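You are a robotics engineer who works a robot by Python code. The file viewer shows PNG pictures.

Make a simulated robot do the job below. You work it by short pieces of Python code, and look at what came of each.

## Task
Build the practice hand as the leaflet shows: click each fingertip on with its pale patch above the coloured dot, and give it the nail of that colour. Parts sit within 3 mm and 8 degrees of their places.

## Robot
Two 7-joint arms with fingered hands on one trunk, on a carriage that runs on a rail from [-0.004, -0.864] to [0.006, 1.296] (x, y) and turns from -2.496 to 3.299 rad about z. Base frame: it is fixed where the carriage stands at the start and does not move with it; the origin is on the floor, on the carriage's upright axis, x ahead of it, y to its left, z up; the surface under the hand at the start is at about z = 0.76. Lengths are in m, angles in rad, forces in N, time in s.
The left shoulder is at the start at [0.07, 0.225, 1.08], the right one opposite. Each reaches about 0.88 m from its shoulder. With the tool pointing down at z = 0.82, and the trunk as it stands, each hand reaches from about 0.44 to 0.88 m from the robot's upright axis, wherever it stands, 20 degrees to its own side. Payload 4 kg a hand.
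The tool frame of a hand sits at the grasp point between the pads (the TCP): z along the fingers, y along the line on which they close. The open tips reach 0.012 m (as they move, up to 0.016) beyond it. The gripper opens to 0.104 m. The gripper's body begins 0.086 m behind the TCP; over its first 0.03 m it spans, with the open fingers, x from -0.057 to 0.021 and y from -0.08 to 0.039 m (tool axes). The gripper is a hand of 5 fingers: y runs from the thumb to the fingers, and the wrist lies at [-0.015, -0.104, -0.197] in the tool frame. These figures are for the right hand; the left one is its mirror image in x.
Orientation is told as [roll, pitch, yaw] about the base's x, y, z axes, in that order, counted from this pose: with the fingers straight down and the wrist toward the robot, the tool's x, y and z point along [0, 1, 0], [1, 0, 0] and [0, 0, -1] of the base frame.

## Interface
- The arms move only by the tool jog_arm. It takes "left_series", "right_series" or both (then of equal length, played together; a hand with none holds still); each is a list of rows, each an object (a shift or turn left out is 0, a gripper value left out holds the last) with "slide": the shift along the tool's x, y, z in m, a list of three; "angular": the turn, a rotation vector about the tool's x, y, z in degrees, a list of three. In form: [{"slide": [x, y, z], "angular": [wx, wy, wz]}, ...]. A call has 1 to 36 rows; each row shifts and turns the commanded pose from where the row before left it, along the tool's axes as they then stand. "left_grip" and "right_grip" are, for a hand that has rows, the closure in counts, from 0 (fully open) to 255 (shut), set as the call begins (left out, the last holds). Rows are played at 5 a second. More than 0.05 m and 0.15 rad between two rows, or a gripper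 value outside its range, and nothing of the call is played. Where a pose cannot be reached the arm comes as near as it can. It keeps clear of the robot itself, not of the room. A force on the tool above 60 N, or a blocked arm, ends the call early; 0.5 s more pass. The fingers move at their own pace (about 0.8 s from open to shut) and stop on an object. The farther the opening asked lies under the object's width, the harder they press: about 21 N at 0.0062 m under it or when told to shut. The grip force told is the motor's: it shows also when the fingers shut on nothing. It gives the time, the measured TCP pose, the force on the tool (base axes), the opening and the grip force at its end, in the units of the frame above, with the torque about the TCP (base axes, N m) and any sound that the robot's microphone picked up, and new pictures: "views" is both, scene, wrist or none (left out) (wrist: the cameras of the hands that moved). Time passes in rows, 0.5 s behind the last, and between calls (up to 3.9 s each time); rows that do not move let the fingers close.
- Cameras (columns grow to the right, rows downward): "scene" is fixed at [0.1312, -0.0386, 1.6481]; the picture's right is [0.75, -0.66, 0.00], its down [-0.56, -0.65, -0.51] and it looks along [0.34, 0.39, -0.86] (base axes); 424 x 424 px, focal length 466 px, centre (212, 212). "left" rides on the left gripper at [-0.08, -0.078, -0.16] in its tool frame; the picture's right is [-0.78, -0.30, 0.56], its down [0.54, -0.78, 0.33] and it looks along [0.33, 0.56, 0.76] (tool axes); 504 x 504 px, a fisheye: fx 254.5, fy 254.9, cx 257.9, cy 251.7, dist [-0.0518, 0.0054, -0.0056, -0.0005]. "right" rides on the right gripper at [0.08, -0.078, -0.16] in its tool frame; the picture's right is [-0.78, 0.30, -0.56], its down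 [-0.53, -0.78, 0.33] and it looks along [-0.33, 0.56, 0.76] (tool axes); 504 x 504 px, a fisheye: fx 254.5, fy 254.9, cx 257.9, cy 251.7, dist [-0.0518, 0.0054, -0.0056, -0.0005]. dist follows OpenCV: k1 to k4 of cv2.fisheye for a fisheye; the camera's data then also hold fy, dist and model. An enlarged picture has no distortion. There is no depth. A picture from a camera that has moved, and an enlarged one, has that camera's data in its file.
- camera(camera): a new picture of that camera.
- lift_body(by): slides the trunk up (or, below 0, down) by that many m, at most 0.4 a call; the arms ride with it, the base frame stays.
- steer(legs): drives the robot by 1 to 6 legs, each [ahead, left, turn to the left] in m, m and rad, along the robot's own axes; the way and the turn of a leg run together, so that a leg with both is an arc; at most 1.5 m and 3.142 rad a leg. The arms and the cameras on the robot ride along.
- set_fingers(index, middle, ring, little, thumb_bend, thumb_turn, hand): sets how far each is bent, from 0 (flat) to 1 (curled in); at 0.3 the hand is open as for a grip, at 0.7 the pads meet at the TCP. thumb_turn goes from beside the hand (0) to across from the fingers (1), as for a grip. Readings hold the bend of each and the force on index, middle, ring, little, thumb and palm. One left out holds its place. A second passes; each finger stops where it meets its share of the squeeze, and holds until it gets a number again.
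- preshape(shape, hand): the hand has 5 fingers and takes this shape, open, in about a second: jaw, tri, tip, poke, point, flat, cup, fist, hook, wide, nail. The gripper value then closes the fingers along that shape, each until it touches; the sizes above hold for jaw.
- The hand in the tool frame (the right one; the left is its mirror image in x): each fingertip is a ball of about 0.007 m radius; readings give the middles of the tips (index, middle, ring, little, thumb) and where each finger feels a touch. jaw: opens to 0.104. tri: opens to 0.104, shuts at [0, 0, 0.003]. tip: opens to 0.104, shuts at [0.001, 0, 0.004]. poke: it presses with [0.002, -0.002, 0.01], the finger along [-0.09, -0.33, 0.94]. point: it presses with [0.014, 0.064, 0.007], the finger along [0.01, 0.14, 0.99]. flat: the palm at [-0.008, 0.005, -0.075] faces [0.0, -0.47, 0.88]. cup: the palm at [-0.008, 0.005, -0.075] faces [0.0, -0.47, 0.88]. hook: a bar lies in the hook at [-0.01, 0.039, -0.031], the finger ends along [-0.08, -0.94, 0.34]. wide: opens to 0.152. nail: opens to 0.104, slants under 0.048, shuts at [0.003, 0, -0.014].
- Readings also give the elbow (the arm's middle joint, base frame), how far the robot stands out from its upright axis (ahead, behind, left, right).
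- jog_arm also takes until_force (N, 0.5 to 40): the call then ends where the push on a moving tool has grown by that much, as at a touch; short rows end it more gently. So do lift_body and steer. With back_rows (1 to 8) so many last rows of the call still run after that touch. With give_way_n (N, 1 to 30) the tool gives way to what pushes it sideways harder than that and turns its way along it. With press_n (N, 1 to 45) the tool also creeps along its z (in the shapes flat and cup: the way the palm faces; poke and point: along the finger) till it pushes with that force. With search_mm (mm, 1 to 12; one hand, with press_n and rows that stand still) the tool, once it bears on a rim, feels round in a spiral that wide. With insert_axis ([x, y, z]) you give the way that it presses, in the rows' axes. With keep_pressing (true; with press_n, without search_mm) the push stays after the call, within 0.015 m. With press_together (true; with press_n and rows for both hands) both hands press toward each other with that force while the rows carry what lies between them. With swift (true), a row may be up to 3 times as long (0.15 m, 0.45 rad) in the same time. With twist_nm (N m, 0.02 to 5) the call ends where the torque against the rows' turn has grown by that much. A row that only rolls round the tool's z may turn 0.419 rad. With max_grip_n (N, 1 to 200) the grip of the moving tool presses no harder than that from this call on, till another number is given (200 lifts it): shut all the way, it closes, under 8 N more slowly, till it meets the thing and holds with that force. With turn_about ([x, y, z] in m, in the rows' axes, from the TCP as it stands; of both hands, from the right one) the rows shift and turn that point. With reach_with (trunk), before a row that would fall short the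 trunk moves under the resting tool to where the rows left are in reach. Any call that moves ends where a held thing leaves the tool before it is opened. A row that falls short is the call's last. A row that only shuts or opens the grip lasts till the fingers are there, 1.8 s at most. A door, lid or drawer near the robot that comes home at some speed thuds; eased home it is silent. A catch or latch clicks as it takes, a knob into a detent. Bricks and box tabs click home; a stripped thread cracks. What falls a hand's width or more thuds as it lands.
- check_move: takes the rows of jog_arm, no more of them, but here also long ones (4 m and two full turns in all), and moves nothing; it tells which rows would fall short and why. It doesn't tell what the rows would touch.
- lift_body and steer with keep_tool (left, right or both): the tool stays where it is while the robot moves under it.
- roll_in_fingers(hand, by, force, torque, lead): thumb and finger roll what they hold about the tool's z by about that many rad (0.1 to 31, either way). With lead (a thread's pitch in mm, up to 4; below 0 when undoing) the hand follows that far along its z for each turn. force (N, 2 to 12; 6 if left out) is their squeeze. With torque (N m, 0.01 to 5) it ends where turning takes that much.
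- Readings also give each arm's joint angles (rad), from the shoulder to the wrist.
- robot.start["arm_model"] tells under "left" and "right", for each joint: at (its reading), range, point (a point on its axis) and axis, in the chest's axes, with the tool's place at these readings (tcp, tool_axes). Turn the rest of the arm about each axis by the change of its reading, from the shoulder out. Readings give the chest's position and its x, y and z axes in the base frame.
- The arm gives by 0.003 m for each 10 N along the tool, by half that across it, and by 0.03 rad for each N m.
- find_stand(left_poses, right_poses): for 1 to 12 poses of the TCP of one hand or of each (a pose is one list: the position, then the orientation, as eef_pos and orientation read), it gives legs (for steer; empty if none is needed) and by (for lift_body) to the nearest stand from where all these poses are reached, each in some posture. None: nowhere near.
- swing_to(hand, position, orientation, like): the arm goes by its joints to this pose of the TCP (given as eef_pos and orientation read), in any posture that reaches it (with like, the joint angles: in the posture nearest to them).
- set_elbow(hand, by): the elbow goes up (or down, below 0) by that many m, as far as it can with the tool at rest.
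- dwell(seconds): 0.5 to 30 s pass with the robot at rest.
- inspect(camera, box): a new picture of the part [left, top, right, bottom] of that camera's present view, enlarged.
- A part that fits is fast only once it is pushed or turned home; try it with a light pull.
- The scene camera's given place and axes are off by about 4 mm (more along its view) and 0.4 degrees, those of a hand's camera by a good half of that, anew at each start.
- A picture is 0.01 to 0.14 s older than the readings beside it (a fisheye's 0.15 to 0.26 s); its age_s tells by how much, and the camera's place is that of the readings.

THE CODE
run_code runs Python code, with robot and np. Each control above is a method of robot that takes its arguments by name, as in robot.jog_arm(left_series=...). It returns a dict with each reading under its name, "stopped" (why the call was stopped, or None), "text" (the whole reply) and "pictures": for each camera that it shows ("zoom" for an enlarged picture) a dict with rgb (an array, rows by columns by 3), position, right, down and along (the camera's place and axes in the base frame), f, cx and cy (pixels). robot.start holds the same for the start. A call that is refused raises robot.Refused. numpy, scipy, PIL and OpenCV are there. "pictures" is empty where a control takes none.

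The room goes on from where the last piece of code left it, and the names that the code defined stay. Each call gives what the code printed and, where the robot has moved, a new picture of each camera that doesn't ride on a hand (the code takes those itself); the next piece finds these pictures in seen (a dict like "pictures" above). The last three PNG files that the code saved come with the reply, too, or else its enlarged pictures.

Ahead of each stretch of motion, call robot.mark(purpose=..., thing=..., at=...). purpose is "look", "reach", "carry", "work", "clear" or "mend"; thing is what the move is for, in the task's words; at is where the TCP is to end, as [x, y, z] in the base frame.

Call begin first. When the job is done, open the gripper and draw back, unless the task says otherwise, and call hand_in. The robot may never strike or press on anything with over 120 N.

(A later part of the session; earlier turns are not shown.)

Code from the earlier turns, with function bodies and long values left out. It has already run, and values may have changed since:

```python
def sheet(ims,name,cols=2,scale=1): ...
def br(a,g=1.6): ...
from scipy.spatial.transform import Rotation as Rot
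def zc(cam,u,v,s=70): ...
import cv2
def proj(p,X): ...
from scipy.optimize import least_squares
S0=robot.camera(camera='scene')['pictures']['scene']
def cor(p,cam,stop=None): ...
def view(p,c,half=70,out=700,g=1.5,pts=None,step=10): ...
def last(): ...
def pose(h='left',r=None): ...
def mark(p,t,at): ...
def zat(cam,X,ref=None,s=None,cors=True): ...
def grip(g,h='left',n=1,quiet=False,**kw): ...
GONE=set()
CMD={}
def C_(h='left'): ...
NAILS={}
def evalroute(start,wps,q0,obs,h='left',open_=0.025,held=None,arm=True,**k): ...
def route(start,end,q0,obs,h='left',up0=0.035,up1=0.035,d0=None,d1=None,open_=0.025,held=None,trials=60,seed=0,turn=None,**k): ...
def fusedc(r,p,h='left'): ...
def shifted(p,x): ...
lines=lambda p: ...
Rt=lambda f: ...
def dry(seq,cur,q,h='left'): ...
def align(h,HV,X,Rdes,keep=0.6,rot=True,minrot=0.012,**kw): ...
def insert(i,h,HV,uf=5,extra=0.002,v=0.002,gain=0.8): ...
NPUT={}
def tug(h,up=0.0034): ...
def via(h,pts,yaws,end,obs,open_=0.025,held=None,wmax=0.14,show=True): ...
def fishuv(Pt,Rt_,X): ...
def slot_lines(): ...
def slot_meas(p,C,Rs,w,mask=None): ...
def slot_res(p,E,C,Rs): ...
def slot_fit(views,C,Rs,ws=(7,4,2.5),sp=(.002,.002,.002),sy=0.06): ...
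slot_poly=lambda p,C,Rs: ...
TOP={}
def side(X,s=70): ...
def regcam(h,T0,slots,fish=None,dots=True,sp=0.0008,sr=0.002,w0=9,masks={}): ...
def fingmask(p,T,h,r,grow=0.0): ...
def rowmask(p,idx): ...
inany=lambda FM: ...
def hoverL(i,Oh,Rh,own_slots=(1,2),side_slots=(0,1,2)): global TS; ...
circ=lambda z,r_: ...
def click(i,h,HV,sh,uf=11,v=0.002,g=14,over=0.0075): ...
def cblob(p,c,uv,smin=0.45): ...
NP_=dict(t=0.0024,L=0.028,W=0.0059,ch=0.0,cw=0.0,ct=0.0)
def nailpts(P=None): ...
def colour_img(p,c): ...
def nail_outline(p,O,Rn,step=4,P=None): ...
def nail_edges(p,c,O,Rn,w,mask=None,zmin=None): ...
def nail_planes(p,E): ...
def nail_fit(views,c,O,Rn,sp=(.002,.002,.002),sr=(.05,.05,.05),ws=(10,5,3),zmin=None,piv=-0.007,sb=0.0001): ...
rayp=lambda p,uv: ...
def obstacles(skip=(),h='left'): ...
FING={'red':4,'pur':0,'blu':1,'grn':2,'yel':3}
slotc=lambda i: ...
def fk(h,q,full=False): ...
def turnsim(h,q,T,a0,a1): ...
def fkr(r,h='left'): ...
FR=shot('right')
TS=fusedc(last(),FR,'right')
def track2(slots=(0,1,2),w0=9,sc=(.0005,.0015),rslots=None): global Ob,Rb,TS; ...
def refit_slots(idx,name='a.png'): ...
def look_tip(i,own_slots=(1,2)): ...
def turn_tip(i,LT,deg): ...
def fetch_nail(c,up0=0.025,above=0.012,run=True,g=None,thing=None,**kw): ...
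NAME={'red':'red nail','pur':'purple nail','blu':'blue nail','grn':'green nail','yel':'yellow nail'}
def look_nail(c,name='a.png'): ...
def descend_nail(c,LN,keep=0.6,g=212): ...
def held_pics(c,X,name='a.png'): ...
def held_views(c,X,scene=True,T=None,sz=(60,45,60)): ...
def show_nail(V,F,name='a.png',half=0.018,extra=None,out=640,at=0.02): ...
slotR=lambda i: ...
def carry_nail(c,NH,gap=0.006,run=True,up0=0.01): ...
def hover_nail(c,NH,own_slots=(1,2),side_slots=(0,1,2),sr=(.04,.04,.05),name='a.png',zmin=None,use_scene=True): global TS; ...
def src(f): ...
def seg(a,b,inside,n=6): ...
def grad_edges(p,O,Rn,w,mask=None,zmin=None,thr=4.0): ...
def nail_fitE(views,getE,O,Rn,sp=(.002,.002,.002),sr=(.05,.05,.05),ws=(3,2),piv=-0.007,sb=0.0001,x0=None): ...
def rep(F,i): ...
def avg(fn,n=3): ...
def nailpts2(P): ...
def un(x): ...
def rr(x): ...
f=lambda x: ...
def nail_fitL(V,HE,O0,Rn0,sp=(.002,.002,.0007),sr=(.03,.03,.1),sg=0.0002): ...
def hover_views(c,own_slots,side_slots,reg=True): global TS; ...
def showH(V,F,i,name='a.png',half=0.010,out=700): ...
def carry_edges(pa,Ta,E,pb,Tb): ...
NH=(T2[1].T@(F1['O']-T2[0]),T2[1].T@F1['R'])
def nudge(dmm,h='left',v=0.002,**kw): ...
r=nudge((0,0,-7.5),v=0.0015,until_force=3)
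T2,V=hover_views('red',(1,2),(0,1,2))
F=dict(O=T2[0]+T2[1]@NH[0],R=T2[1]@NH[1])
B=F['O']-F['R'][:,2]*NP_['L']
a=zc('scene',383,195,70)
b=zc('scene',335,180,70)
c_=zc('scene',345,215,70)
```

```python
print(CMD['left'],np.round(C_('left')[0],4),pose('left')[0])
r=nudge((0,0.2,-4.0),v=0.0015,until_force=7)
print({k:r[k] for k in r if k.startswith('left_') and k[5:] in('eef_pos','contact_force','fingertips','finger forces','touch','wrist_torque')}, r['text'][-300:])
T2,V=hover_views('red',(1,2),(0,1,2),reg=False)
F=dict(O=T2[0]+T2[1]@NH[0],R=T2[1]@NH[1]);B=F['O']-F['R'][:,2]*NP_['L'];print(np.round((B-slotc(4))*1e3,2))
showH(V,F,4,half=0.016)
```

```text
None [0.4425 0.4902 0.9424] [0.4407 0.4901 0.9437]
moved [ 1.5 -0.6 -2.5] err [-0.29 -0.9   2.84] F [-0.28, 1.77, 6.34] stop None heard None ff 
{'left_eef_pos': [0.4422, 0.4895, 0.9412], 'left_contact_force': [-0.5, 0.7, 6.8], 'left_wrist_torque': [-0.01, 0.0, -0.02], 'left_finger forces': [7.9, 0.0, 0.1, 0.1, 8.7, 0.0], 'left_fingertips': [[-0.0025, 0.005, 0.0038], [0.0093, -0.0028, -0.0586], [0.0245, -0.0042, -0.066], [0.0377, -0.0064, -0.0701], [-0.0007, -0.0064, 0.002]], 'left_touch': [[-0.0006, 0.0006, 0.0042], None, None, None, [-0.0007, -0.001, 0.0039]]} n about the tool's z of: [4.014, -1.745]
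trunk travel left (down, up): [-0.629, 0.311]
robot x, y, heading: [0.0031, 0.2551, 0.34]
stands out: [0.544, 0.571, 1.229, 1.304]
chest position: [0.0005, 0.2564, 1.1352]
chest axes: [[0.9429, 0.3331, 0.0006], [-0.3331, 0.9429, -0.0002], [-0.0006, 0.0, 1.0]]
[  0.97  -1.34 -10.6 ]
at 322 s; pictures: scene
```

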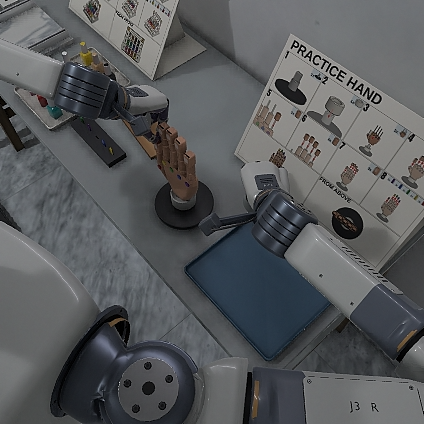

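View /workdir/runs/start0/a.png

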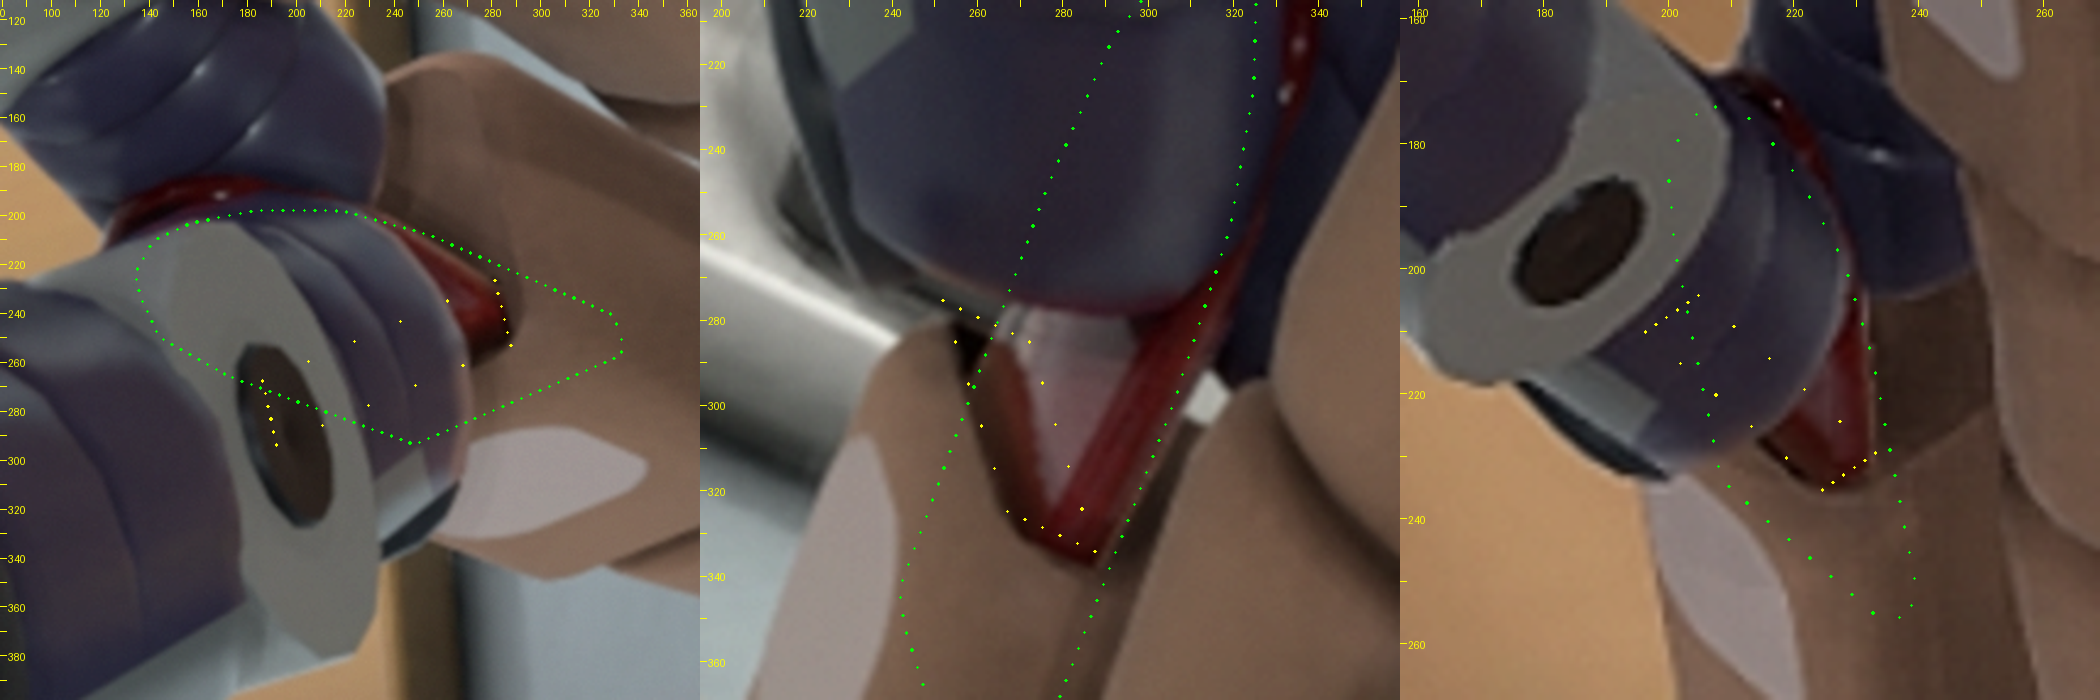

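```python
mark('clear',NAME['red'],pose('left')[0]+[0,0,0.03])
r=nudge((-0.3,0.8,3.0),v=0.003,settle=2)
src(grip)
```

```text
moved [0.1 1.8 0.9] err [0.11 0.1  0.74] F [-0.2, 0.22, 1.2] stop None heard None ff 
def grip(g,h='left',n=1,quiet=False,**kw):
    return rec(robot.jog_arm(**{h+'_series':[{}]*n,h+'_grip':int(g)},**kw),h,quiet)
at 323 s; pictures: scene
```

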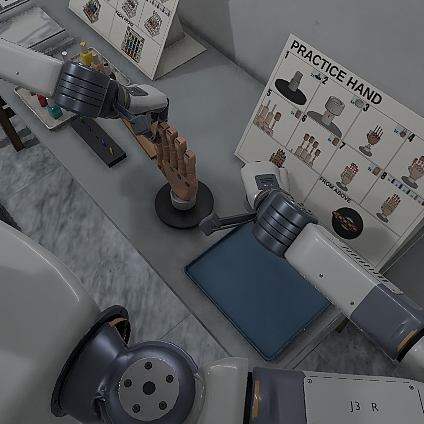

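```python
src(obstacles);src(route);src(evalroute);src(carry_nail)
NPUT['red']=slotc(4)+[0,0,0.019]
print(NAILS,GONE,FING,NAME)
w=fetch_nail('pur',up0=0.03,run=False)
```

```text
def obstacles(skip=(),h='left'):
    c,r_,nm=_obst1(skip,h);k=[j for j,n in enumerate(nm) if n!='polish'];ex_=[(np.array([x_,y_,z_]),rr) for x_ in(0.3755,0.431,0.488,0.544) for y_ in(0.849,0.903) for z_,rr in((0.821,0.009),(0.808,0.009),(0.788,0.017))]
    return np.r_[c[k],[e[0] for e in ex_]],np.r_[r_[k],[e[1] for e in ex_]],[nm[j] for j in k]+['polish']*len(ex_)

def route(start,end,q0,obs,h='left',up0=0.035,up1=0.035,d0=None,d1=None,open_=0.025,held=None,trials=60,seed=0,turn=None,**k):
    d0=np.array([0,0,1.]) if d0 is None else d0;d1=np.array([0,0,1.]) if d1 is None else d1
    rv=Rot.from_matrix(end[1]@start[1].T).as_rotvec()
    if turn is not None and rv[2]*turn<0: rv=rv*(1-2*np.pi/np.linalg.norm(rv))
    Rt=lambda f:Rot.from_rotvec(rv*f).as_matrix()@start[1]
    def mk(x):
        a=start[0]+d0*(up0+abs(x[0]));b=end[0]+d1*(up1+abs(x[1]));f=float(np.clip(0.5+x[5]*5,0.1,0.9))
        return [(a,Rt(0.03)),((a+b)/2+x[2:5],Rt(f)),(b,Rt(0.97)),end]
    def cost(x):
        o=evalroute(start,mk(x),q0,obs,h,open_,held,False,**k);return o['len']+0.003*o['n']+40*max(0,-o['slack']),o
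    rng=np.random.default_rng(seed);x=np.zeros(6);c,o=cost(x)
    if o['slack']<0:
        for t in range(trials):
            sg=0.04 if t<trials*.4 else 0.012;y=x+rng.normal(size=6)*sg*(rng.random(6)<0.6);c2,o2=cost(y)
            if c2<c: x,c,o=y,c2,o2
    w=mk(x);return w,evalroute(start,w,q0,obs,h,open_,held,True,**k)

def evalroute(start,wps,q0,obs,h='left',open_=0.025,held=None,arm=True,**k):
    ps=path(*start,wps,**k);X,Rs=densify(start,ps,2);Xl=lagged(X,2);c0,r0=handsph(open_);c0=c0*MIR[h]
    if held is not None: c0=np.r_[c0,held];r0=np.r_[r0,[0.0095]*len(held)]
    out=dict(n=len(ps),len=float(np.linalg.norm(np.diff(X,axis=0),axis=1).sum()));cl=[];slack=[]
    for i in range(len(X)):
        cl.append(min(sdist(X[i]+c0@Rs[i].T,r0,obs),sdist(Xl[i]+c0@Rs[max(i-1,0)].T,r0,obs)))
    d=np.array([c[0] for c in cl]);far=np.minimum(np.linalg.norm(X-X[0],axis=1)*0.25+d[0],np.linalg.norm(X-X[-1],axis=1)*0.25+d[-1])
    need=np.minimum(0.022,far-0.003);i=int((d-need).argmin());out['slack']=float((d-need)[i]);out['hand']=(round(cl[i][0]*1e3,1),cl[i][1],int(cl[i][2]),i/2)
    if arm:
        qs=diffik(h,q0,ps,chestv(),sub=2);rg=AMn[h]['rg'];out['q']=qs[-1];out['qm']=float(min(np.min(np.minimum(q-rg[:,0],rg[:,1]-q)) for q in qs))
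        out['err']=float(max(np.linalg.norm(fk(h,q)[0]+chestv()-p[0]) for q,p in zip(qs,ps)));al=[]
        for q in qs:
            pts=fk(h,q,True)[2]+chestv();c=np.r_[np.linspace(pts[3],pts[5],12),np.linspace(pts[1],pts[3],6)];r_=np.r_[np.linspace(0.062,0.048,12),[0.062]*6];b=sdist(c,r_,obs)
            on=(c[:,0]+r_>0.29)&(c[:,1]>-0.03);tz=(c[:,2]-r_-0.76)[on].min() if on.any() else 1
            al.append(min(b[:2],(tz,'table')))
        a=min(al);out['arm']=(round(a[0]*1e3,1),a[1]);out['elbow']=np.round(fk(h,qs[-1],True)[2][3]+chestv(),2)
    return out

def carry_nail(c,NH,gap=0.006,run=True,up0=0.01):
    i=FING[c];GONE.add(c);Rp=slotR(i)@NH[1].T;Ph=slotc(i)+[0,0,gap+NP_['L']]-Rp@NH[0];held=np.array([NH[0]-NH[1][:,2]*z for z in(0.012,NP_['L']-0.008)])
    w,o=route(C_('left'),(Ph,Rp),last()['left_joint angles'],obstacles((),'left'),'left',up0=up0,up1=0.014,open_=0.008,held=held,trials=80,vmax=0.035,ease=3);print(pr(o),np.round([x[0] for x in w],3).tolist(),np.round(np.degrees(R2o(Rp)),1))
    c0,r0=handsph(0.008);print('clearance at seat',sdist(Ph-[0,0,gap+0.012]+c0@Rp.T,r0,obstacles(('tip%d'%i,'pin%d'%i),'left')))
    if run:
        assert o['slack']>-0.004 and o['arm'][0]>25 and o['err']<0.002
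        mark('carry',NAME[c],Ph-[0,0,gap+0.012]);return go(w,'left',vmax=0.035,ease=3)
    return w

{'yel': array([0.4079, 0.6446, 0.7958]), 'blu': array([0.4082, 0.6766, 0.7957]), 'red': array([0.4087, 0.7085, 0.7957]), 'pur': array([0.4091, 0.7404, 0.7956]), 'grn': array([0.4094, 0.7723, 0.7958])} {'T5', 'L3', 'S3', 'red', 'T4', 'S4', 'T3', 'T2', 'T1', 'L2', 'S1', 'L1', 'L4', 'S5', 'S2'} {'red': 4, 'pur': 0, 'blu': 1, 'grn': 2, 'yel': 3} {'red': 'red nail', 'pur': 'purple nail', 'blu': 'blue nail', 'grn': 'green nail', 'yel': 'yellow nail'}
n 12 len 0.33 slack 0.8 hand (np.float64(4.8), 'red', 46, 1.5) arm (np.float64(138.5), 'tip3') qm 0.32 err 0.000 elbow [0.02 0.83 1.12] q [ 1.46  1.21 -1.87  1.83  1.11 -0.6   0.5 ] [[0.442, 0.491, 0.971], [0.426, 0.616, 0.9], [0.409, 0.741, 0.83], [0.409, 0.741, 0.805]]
at 323 s; pictures: none, as the robot has not moved
```

```python
r=fetch_nail('pur',up0=0.03,g=205,wait=2)
LN=look_nail('pur')
ps=avg(lambda:side(slotc(4)+[0,0,0.008],50),2);pc=avg(lambda:cor(zat('scene',slotc(4)+[0,0,0.008],ref=S0,s=60),'scene'),2)
Fp=dict(O=slotc(4)+[0,0,0.019],R=slotR(4))
ims=[view(p_,proj(p_,slotc(4)+[0,0,0.006]),int(0.02*p_['f']/np.linalg.norm(slotc(4)-p_['position'])),700,pts=[(nail_outline(p_,Fp['O'],Fp['R'])[:,:2],'lime'),(slot_poly(p_,*TOP[4]),'yellow')]) for p_ in(ps,pc)]
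sheet([LN['im']]+ims,'a.png',3,1)
```

```text
n 12 len 0.33 slack 0.8 hand (np.float64(4.8), 'red', 46, 1.5) arm (np.float64(138.5), 'tip3') qm 0.32 err 0.000 elbow [0.02 0.83 1.12] q [ 1.46  1.21 -1.87  1.83  1.11 -0.6   0.5 ] [[0.442, 0.491, 0.971], [0.426, 0.616, 0.9], [0.409, 0.741, 0.83], [0.409, 0.741, 0.805]]
t 327.2 stop None pos [0.4099, 0.7391, 0.8058] ori [0.005, 0.0, -0.014] F [0.7, 0.2, 0.0] T [0.01, -0.03, -0.01] w 0.0216 0.0
  ff [0.0, 0.0, 0.1, 0.0, 0.0, 0.1] bend [0.61, 0.93, 0.95, 0.96, 0.61, 1.0] q [1.457, 1.213, -1.841, 1.84, 1.105, -0.621, 0.506] elbow [0.0161, 0.8266, 1.1161] chest 1.1368
  tips [[0.0003, 0.0177, 0.0042], [0.009, -0.0043, -0.0482], [0.0248, -0.0067, -0.0553], [0.0369, -0.0081, -0.0627], [0.0004, -0.0188, 0.0033]]
   left_mean force [-0.14, -0.1, -0.05]
  err mm [ 0.84 -1.53  1.22] deg [ 0.29 -0.    0.2 ]
pur vs map [-2.  -0.3 -0. ] grasp pt in tool [ 0.8 -3.6 17.7] tips mid [ 0.4 -0.6  3.8] [0.08] 31
at 327 s; pictures: scene
```

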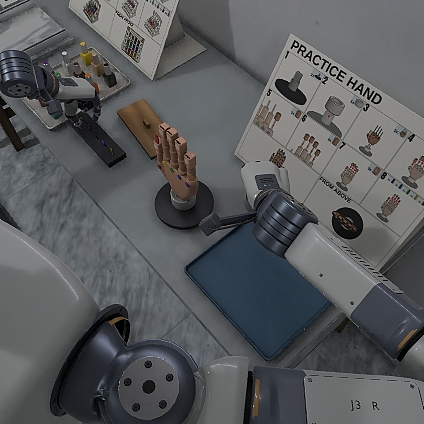

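View /workdir/runs/start0/a.png

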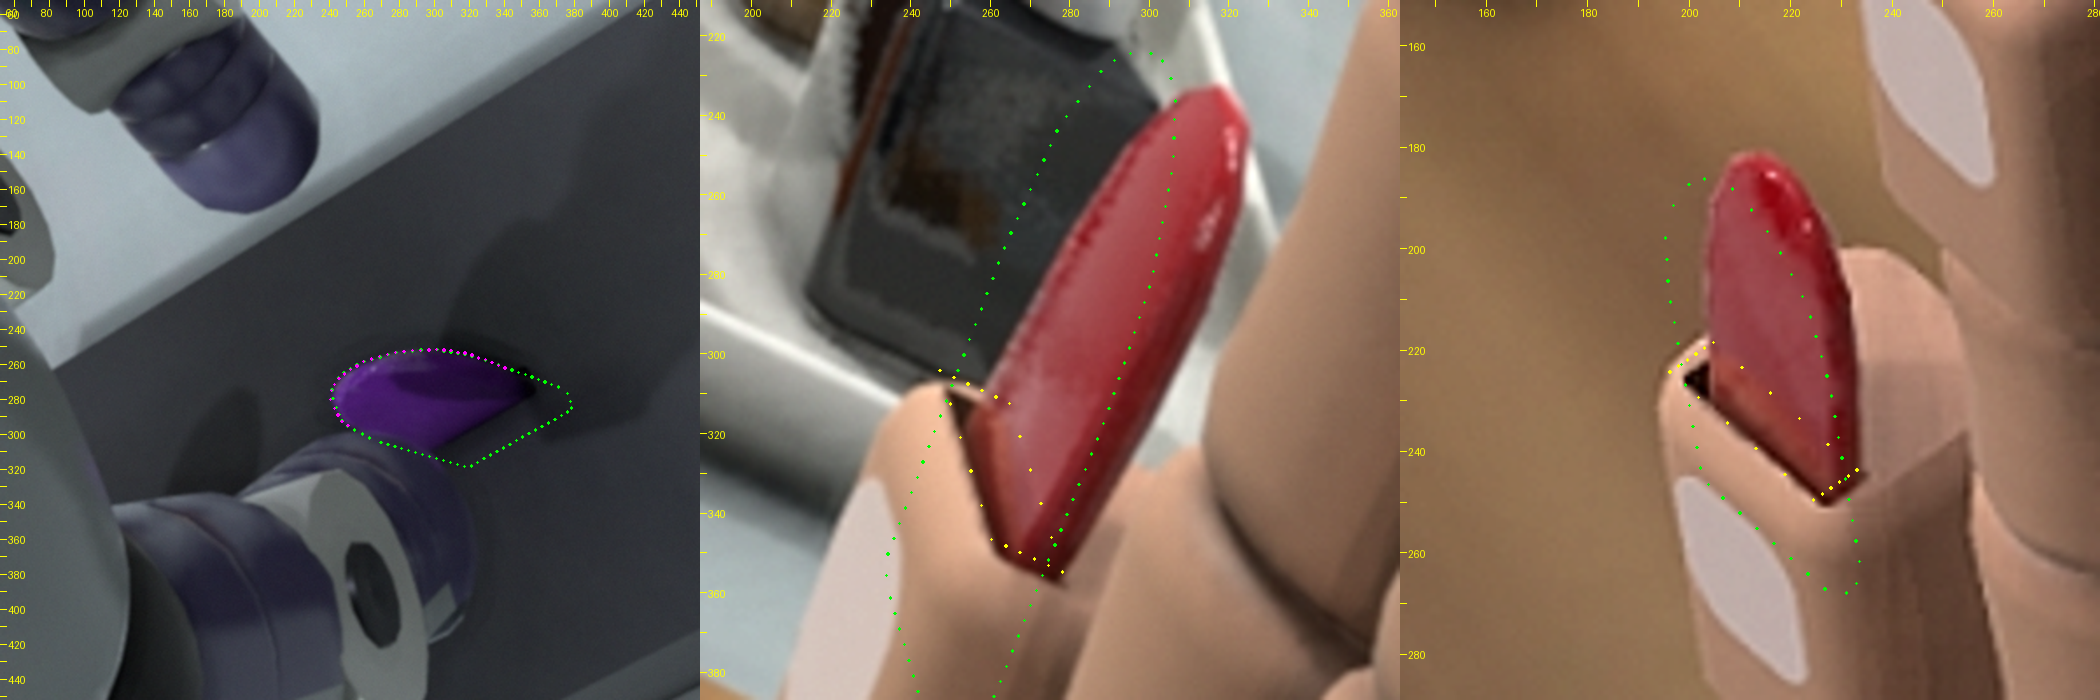

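```python
def hull_sd(p,X,uv):
    q=proj(p,X);H=q[cv2.convexHull(q.astype(np.float32),returnPoints=False)[:,0]];t=np.roll(H,-1,0)-H;L_=np.linalg.norm(t,axis=1);k=L_>1e-6;n=np.c_[t[:,1],-t[:,0]][k]/L_[k,None];H=H[k]
    n*=np.sign(((H-q.mean(0))*n).sum(1))[:,None];return (uv@n.T-(H*n).sum(1)).max(1)*np.linalg.norm(X.mean(0)-p['position'])/p['f']
def redmask(p,c):
    rgb=cv2.GaussianBlur(p['rgb'],(0,0),0.6).astype(np.float32);return rgb
ps=avg(lambda:side(slotc(4)+[0,0,0.008],44),3);pc=avg(lambda:cor(zat('scene',slotc(4)+[0,0,0.008],ref=S0,s=60),'scene'),3)
TS,_=regcam('right',TS,(0,1,2),FR)
track2((0,1,2,3),rslots=(0,1,2))
ps=avg(lambda:side(slotc(4)+[0,0,0.008],50),3);pc=avg(lambda:cor(zat('scene',slotc(4)+[0,0,0.008],ref=S0,s=60),'scene'),3)
ims=[view(p_,proj(p_,slotc(4)+[0.001,0,0.008]),int(0.016*p_['f']/np.linalg.norm(slotc(4)-p_['position'])),1000,pts=[(slot_poly(p_,*TOP[4]),'yellow')]) for p_ in(ps,pc)]
sheet(ims,'a.png',2,1)
```

```text
right reg [ 0.2  0.5  0.6 -1.9 -0.3  0.5] slots {0: (24, 0.03), 1: (24, 0.05), 2: (24, 0.06)} dots {'pur': [0.1, -0.1], 'blu': [0.0, -0.0], 'grn': [0.0, 0.2], 'yel': [0.1, 0.2], 'red': [-0.2, -0.0]}
palm [ 0.07 -0.22] [ 0.03 -0.02 -0.11] cam [-0.  -0.2 -0.  -0.  -0.2 -0.5] res [0.04, 0.06, 0.04, 0.04] [0.03, 0.03, 0.06] [0.08, 0.09, 0.03, 0.03, 0.15] [0.12, 0.01, 0.07, 0.14, 0.02] slots moved {0: [-0.1, -0.3, -0.0], 1: [-0.0, -0.3, -0.0], 2: [0.0, -0.3, 0.0], 4: [0.2, -0.3, 0.0], 3: [0.1, -0.3, 0.0]}
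 yaw 0.51 tilt [ 0.05 -0.07]
at 327 s; pictures: a.png
```

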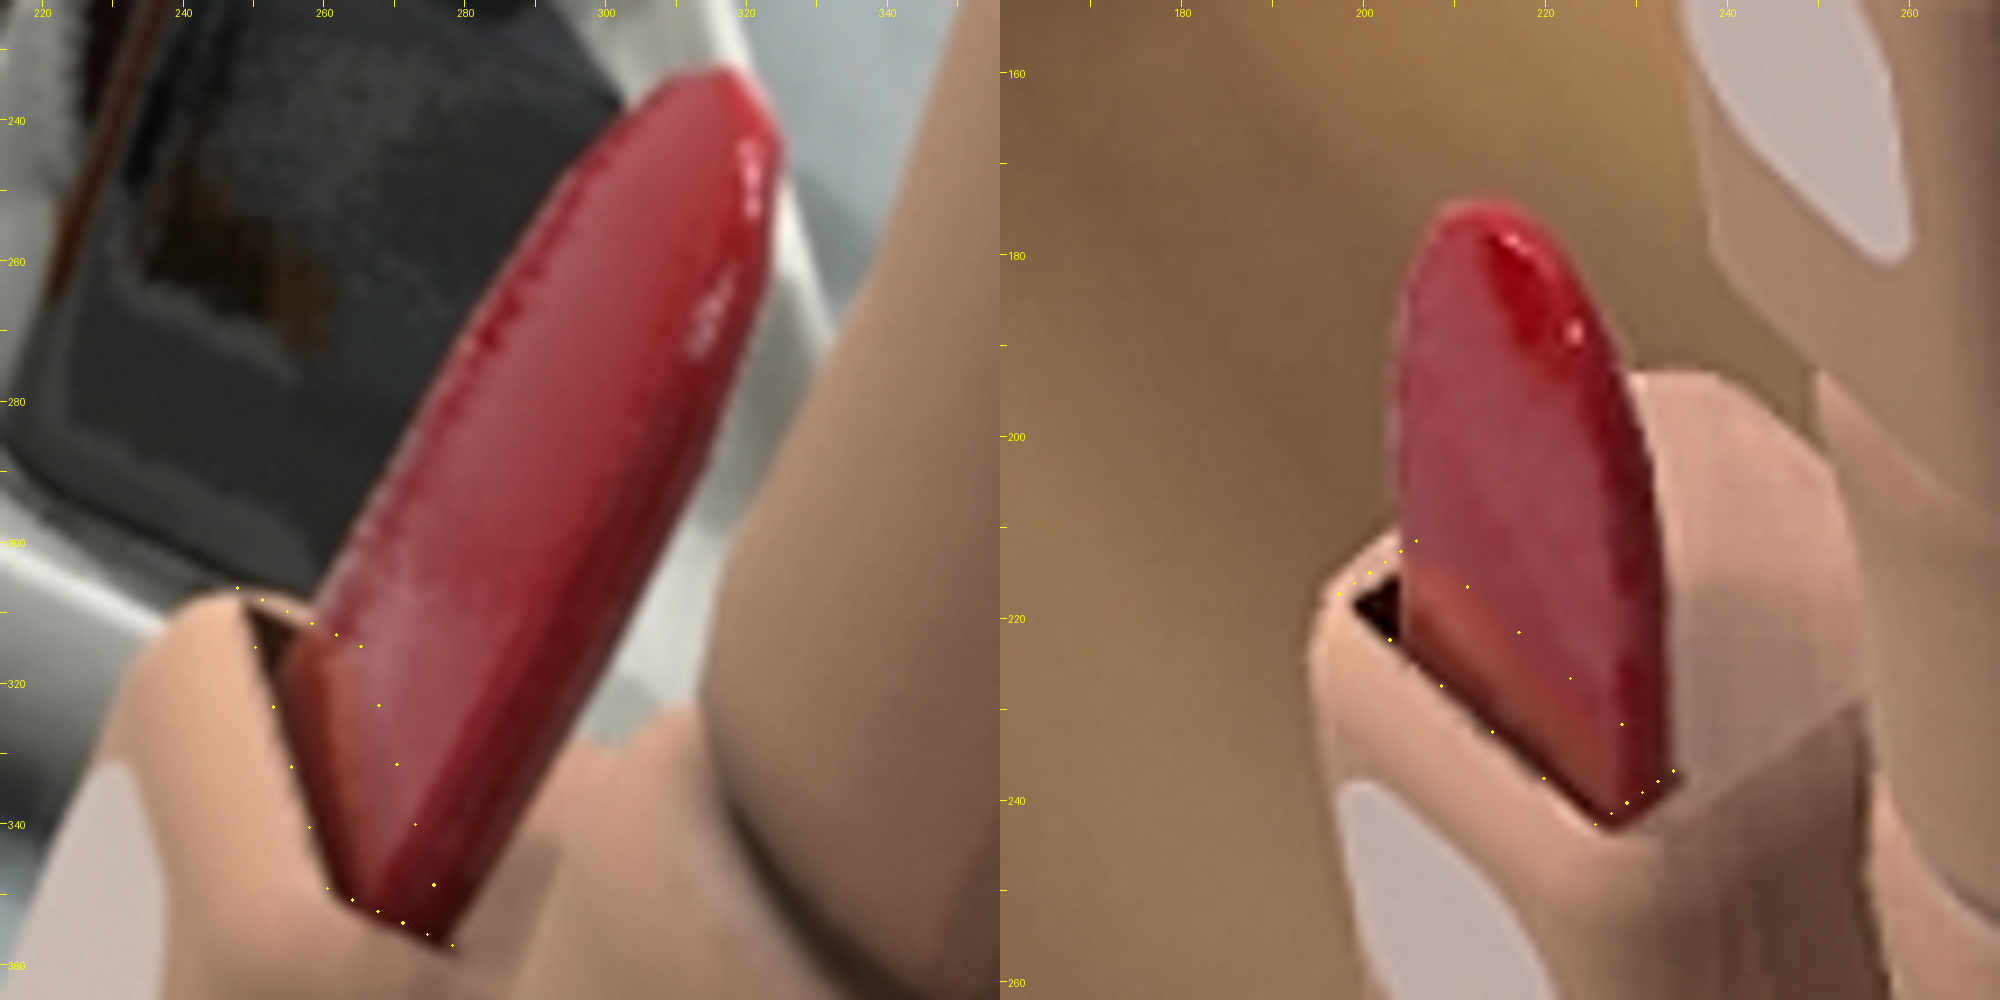

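View /workdir/runs/start0/a.png

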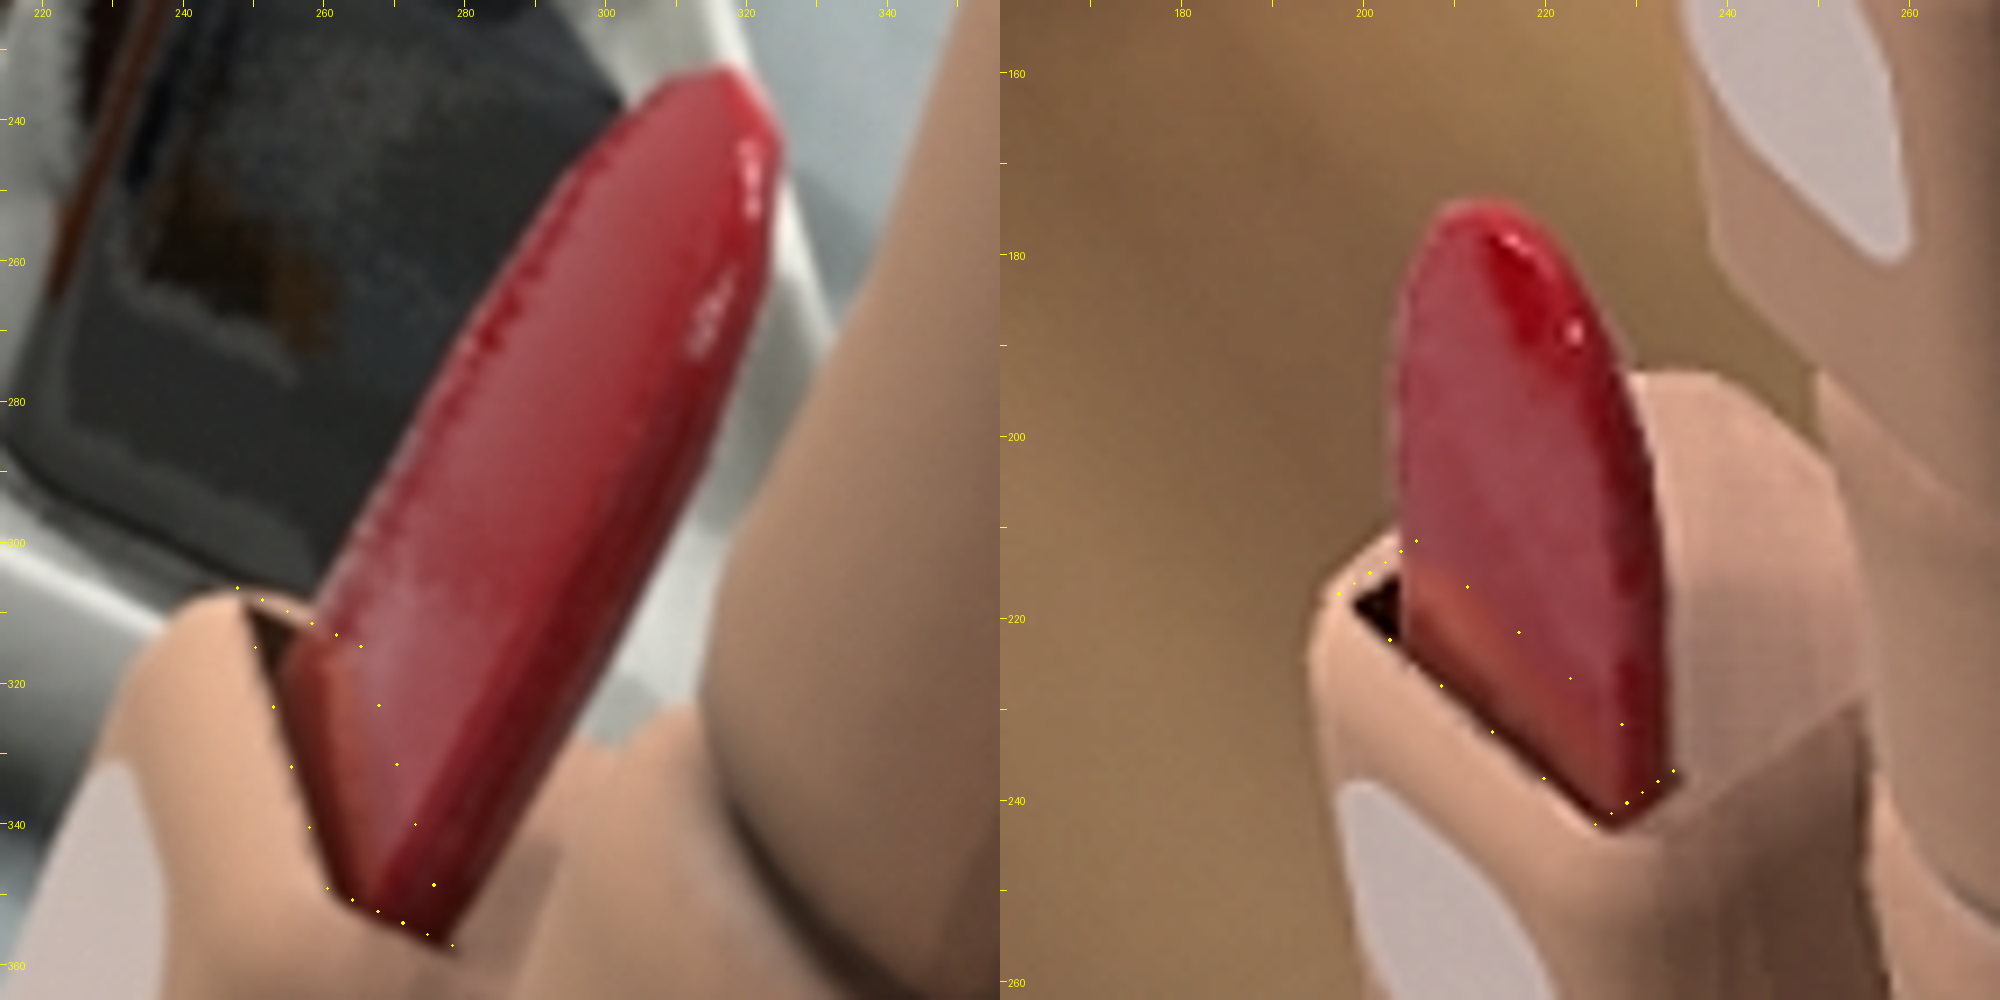

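```python
pr_=np.array([(283,672),(322,590),(400,445),(470,315),(560,180),(625,112),(672,76),(730,66),(765,110),(784,148),(772,280),(705,485),(600,685),(460,930)])/7.042+[214,223]
pc_=(np.array([(1402,640),(1398,500),(1392,400),(1398,300),(1420,240),(1445,205),(1490,198),(1530,205),(1570,255),(1620,350),(1655,470),(1670,600),(1672,750)])-[1000,0])/9.09+[160,152]
def npts(P):
    W=P['W'];prof=[(0,P['w0'],P['s0']),(P['d1'],P['w1'],P['s1']),(P['d2'],P['w2'],P['s2']),(P['d3'],W,1.),(P['L']-P['ch'],W-P['tw'],1.),(P['L'],W-P['tw']-P['cw'],1-2*P['ct']/P['t'])];o=[]
    for d,w_,s in prof:
        t=P['t']*s/2;e=min(P['e'],t*.8)
        for sy in(-1,1):
            for sx in(-1,1): o+=[(sx*t,sy*(w_-e),-d),(sx*(t-e),sy*w_,-d)]
    return np.array(o)
NQ=dict(t=.0022,W=.00595,L=.029,ch=.001,cw=.0004,ct=.0004,e=.0003,tw=0,w0=.0013,s0=.55,d1=.002,w1=.00335,s1=.75,d2=.006,w2=.0052,s2=.95,d3=.012)
def stand_fit(i,VP,free=(),sg=0.0001):
    keys=list(free);sd0=np.array([0.2 if k[0]=='s' else 0.001 if k[0]=='d' else 0.0004 for k in keys])
    def un(x):
        R_=slotR(i)@Rot.from_rotvec(x[3:6]).as_matrix();P=dict(NQ);P.update({k:NQ[k]+v for k,v in zip(keys,x[6:])});return slotc(i)+x[:3]+R_[:,2]*0.019,R_,P
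    def rr(x): O_,R_,P=un(x);X=O_+npts(P)@R_.T;return [hull_sd(p,X,uv) for p,uv in VP]
    s=least_squares(lambda x:np.r_[np.concatenate(rr(x))/sg,x[:3]/[.0005,.0005,.002],x[3:6]/[.2,.2,.06],x[6:]/sd0],np.zeros(6+len(keys)),x_scale=1e-3);O_,R_,P=un(s.x)
    print('mouth off',np.round(s.x[:3]*1e3,2),'turn',np.round(np.degrees(s.x[3:6]),1),'total',round(np.degrees(np.linalg.norm(s.x[3:6])),1),'sd',np.round(np.degrees(np.sqrt(np.diag(np.linalg.inv(s.jac.T@s.jac)))[3:6]),1),'top-slot',np.round((O_-slotc(i))*1e3,1),'rms',[round(float(e.std())*1e3,2) for e in rr(s.x)],{k:round(P[k]*(1 if k[0]=='s' else 1e3),2) for k in keys})
    return O_,R_,P
stand_fit(4,[(ps,pr_),(pc,pc_)]);O_,R_,P=stand_fit(4,[(ps,pr_),(pc,pc_)],('t','W','w0','s0','d1','w1','s1','d2','w2','s2','d3','e'))
```

```text
mouth off [ 0.69 -0.81  0.98] turn [-0.6  6.4 -1.3] total 6.6 sd [0.8 0.4 0.3] top-slot [ 2.8 -0.6 19.9] rms [0.14, 0.11] {}
mouth off [ 0.64 -0.84  0.78] turn [-0.4  6.5 -0. ] total 6.5 sd [1.  0.4 1.7] top-slot [ 2.8 -0.7 19.7] rms [0.07, 0.06] {'t': np.float64(2.18), 'W': np.float64(5.75), 'w0': np.float64(1.56), 's0': np.float64(0.62), 'd1': np.float64(1.75), 'w1': np.float64(3.57), 's1': np.float64(0.8), 'd2': np.float64(6.15), 'w2': np.float64(5.26), 's2': np.float64(1.01), 'd3': np.float64(11.31), 'e': np.float64(0.44)}
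at 327 s; pictures: none, as the robot has not moved
```

```python
NQ.update({k:P[k] for k in('w0','s0','d1','w1','s1','d2','w2','s2','d3','e')});NQ.update(W=0.00585,s2=1.0)
_nailpts_old=nailpts
def nailpts(P=None): return npts(NQ)
PN_=np.array([-0.0005,-0.0011,0.004])
LN=look_nail('pur')
LN=descend_nail('pur',LN,keep=0.6,g=212)
```

```text
pur vs map [-2.2 -0.5 -0. ] grasp pt in tool [ 0.6 -3.7 17.7] tips mid [ 0.4 -0.6  3.8] [0.06] 31
t 328.3 stop None pos [0.4072, 0.7402, 0.7931] ori [0.005, 0.0, -0.014] F [-0.4, 0.7, -0.1] T [-0.04, -0.03, -0.01] w 0.0159 0.1
  ff [0.0, 0.0, 0.0, 0.0, 0.0, 0.1] bend [0.63, 0.93, 0.95, 0.96, 0.64, 1.0] q [1.424, 1.211, -1.845, 1.833, 1.068, -0.593, 0.527] elbow [0.0148, 0.833, 1.111] chest 1.1368
  tips [[0.0, 0.0145, 0.0044], [0.0093, -0.0042, -0.048], [0.0256, -0.0069, -0.0562], [0.0372, -0.0083, -0.0619], [0.0, -0.0174, 0.0025]]
   left_mean force [-0.11, -0.41, -0.12]
  err mm [ 0.43 -1.03  1.76] deg [ 0.29 -0.    0.2 ]
pur vs map [-1.6 -0.  -0. ] grasp pt in tool [ 0.7 -0.1  3.8] tips mid [ 0.  -1.4  3.4] [0.06] 43
at 328 s; pictures: scene, a.png
```

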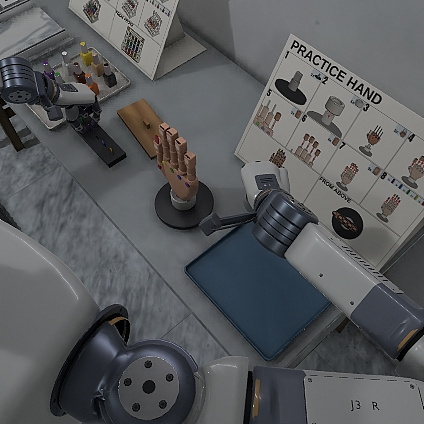

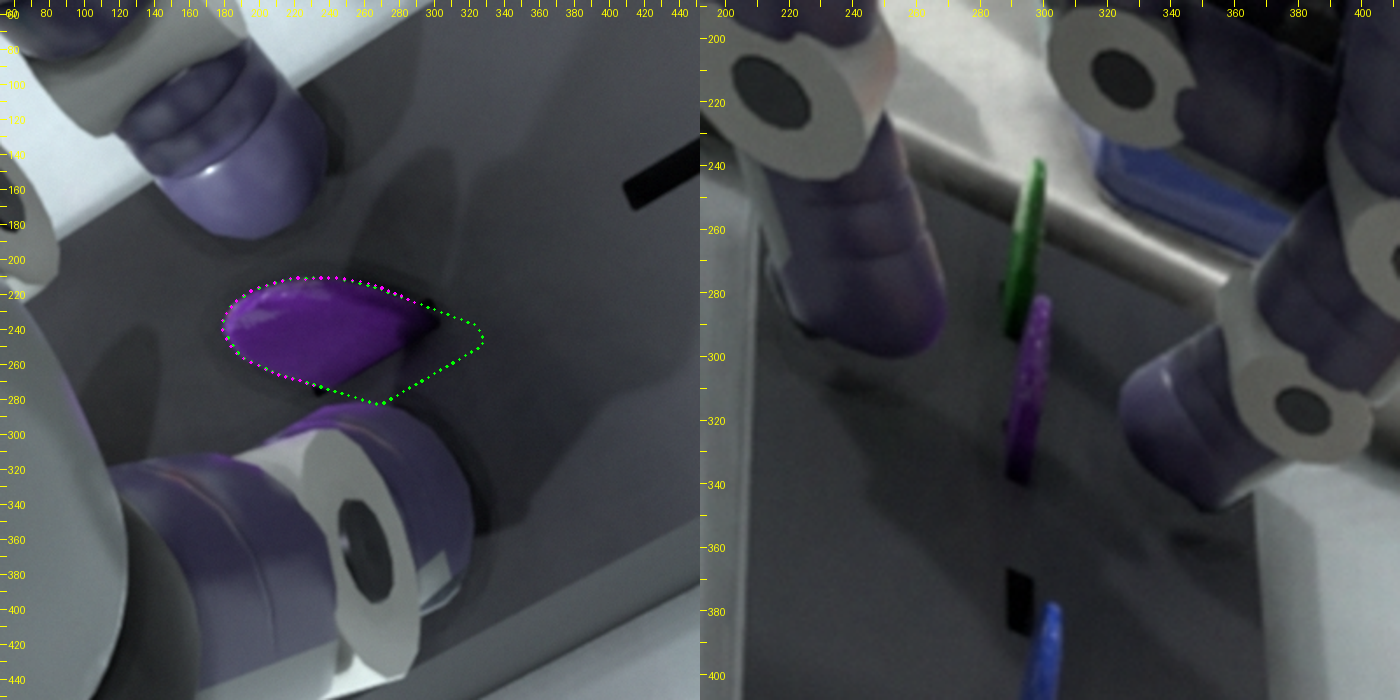

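```python
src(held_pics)
r=grip(255,'left',max_grip_n=8)
X=NAILS['pur']-[0,0,0.007];T,V=held_views('pur',X,scene=False,sz=(64,45,60))
sheet([view(V[0],(252,252),200,700),view(V[1],proj(V[1],X),110,700)],'a.png',2,1)
```

```text
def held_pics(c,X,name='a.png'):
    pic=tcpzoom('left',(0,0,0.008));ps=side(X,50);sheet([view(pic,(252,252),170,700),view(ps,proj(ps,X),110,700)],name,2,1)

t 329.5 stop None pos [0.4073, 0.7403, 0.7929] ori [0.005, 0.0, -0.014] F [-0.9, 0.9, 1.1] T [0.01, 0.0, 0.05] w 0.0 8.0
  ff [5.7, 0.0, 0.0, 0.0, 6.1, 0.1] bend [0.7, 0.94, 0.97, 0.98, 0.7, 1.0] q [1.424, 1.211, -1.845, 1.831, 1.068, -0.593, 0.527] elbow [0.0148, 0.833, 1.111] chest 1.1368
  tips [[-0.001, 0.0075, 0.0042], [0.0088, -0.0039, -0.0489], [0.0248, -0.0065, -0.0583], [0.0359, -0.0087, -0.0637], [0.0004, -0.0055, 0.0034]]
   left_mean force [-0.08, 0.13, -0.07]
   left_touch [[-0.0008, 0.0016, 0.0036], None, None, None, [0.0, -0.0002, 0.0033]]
at 329 s; pictures: scene, a.png
```

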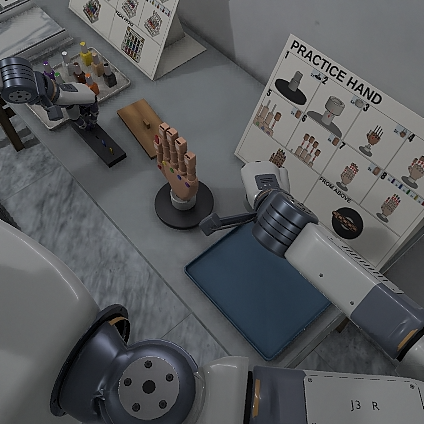

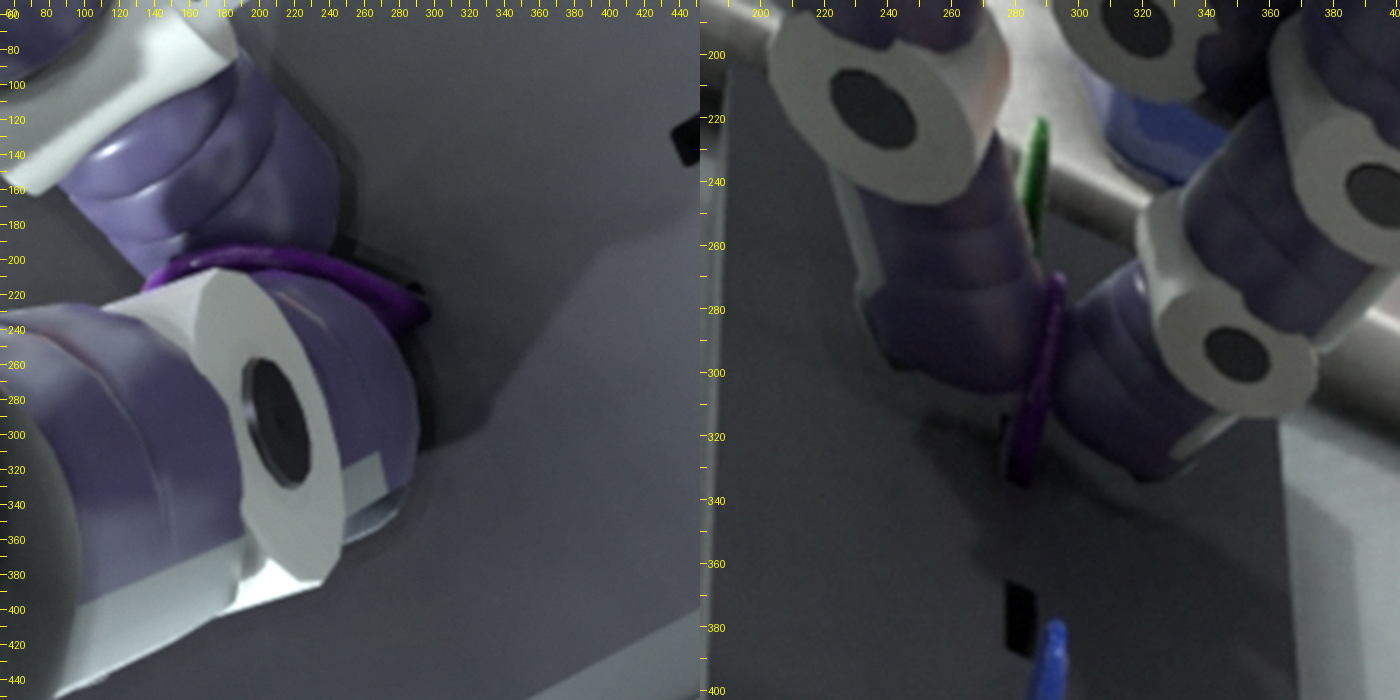

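```python
mark('carry',NAME['pur'],slotc(0)+[0,0,0.016])
T_in=fusedc(last(),V[0],'left') if False else T
r=nudge((0,0,26),v=0.008,settle=2)
print(last()['left_fingertips'][0],last()['left_fingertips'][4],last()['left_touch'])
X=NAILS['pur']+[-0.001,0,0.012];T,V=held_views('pur',X,scene=False,sz=(64,45,60))
O0=T[0]+T[1]@np.array([0.0007,0.0008,-0.0032]);Rn0=T[1]@np.array([[0,1,0],[1,0,0],[0,0,-1.]])
VM=[(V[0],inany(fingmask(V[0],T,'left',last(),-0.0005)[1:]),0.00015),(V[1],inany(fingmask(V[1],T,'left',last(),-0.0005)[1:]),0.0003)]
F=nail_fit(VM,'pur',O0,Rn0,sp=(.0015,.0015,.0004),sr=(.05,.05,.1),ws=(14,8,4,3))
NH=(T[1].T@(F['O']-T[0]),T[1].T@F['R']);print(np.round(NH[0]*1e3,2),np.round(NH[1],3),F['rms'],np.round(F['sd']*1e3,1))
show_nail(V,F,'a.png',0.022,at=0.016,out=700)
```

```text
moved [ 0.3  1.1 25.1] err [0.83 0.17 0.66] F [-0.13, -0.07, 0.0] stop None heard None ff 
[-0.001, 0.0075, 0.0042] [0.0003, -0.0052, 0.0029] [[-0.0012, 0.0022, 0.0037], None, None, None, [-0.0001, -0.0004, 0.0033]]
[ 1.15  1.9  -2.91] [[-0.099  0.995  0.019]
 [ 0.993  0.097  0.068]
 [ 0.066  0.025 -0.998]] [0.08, 0.45] [ 0.2  0.2  0.3 11.5  8.1 18.9]
at 331 s; pictures: scene, a.png
```

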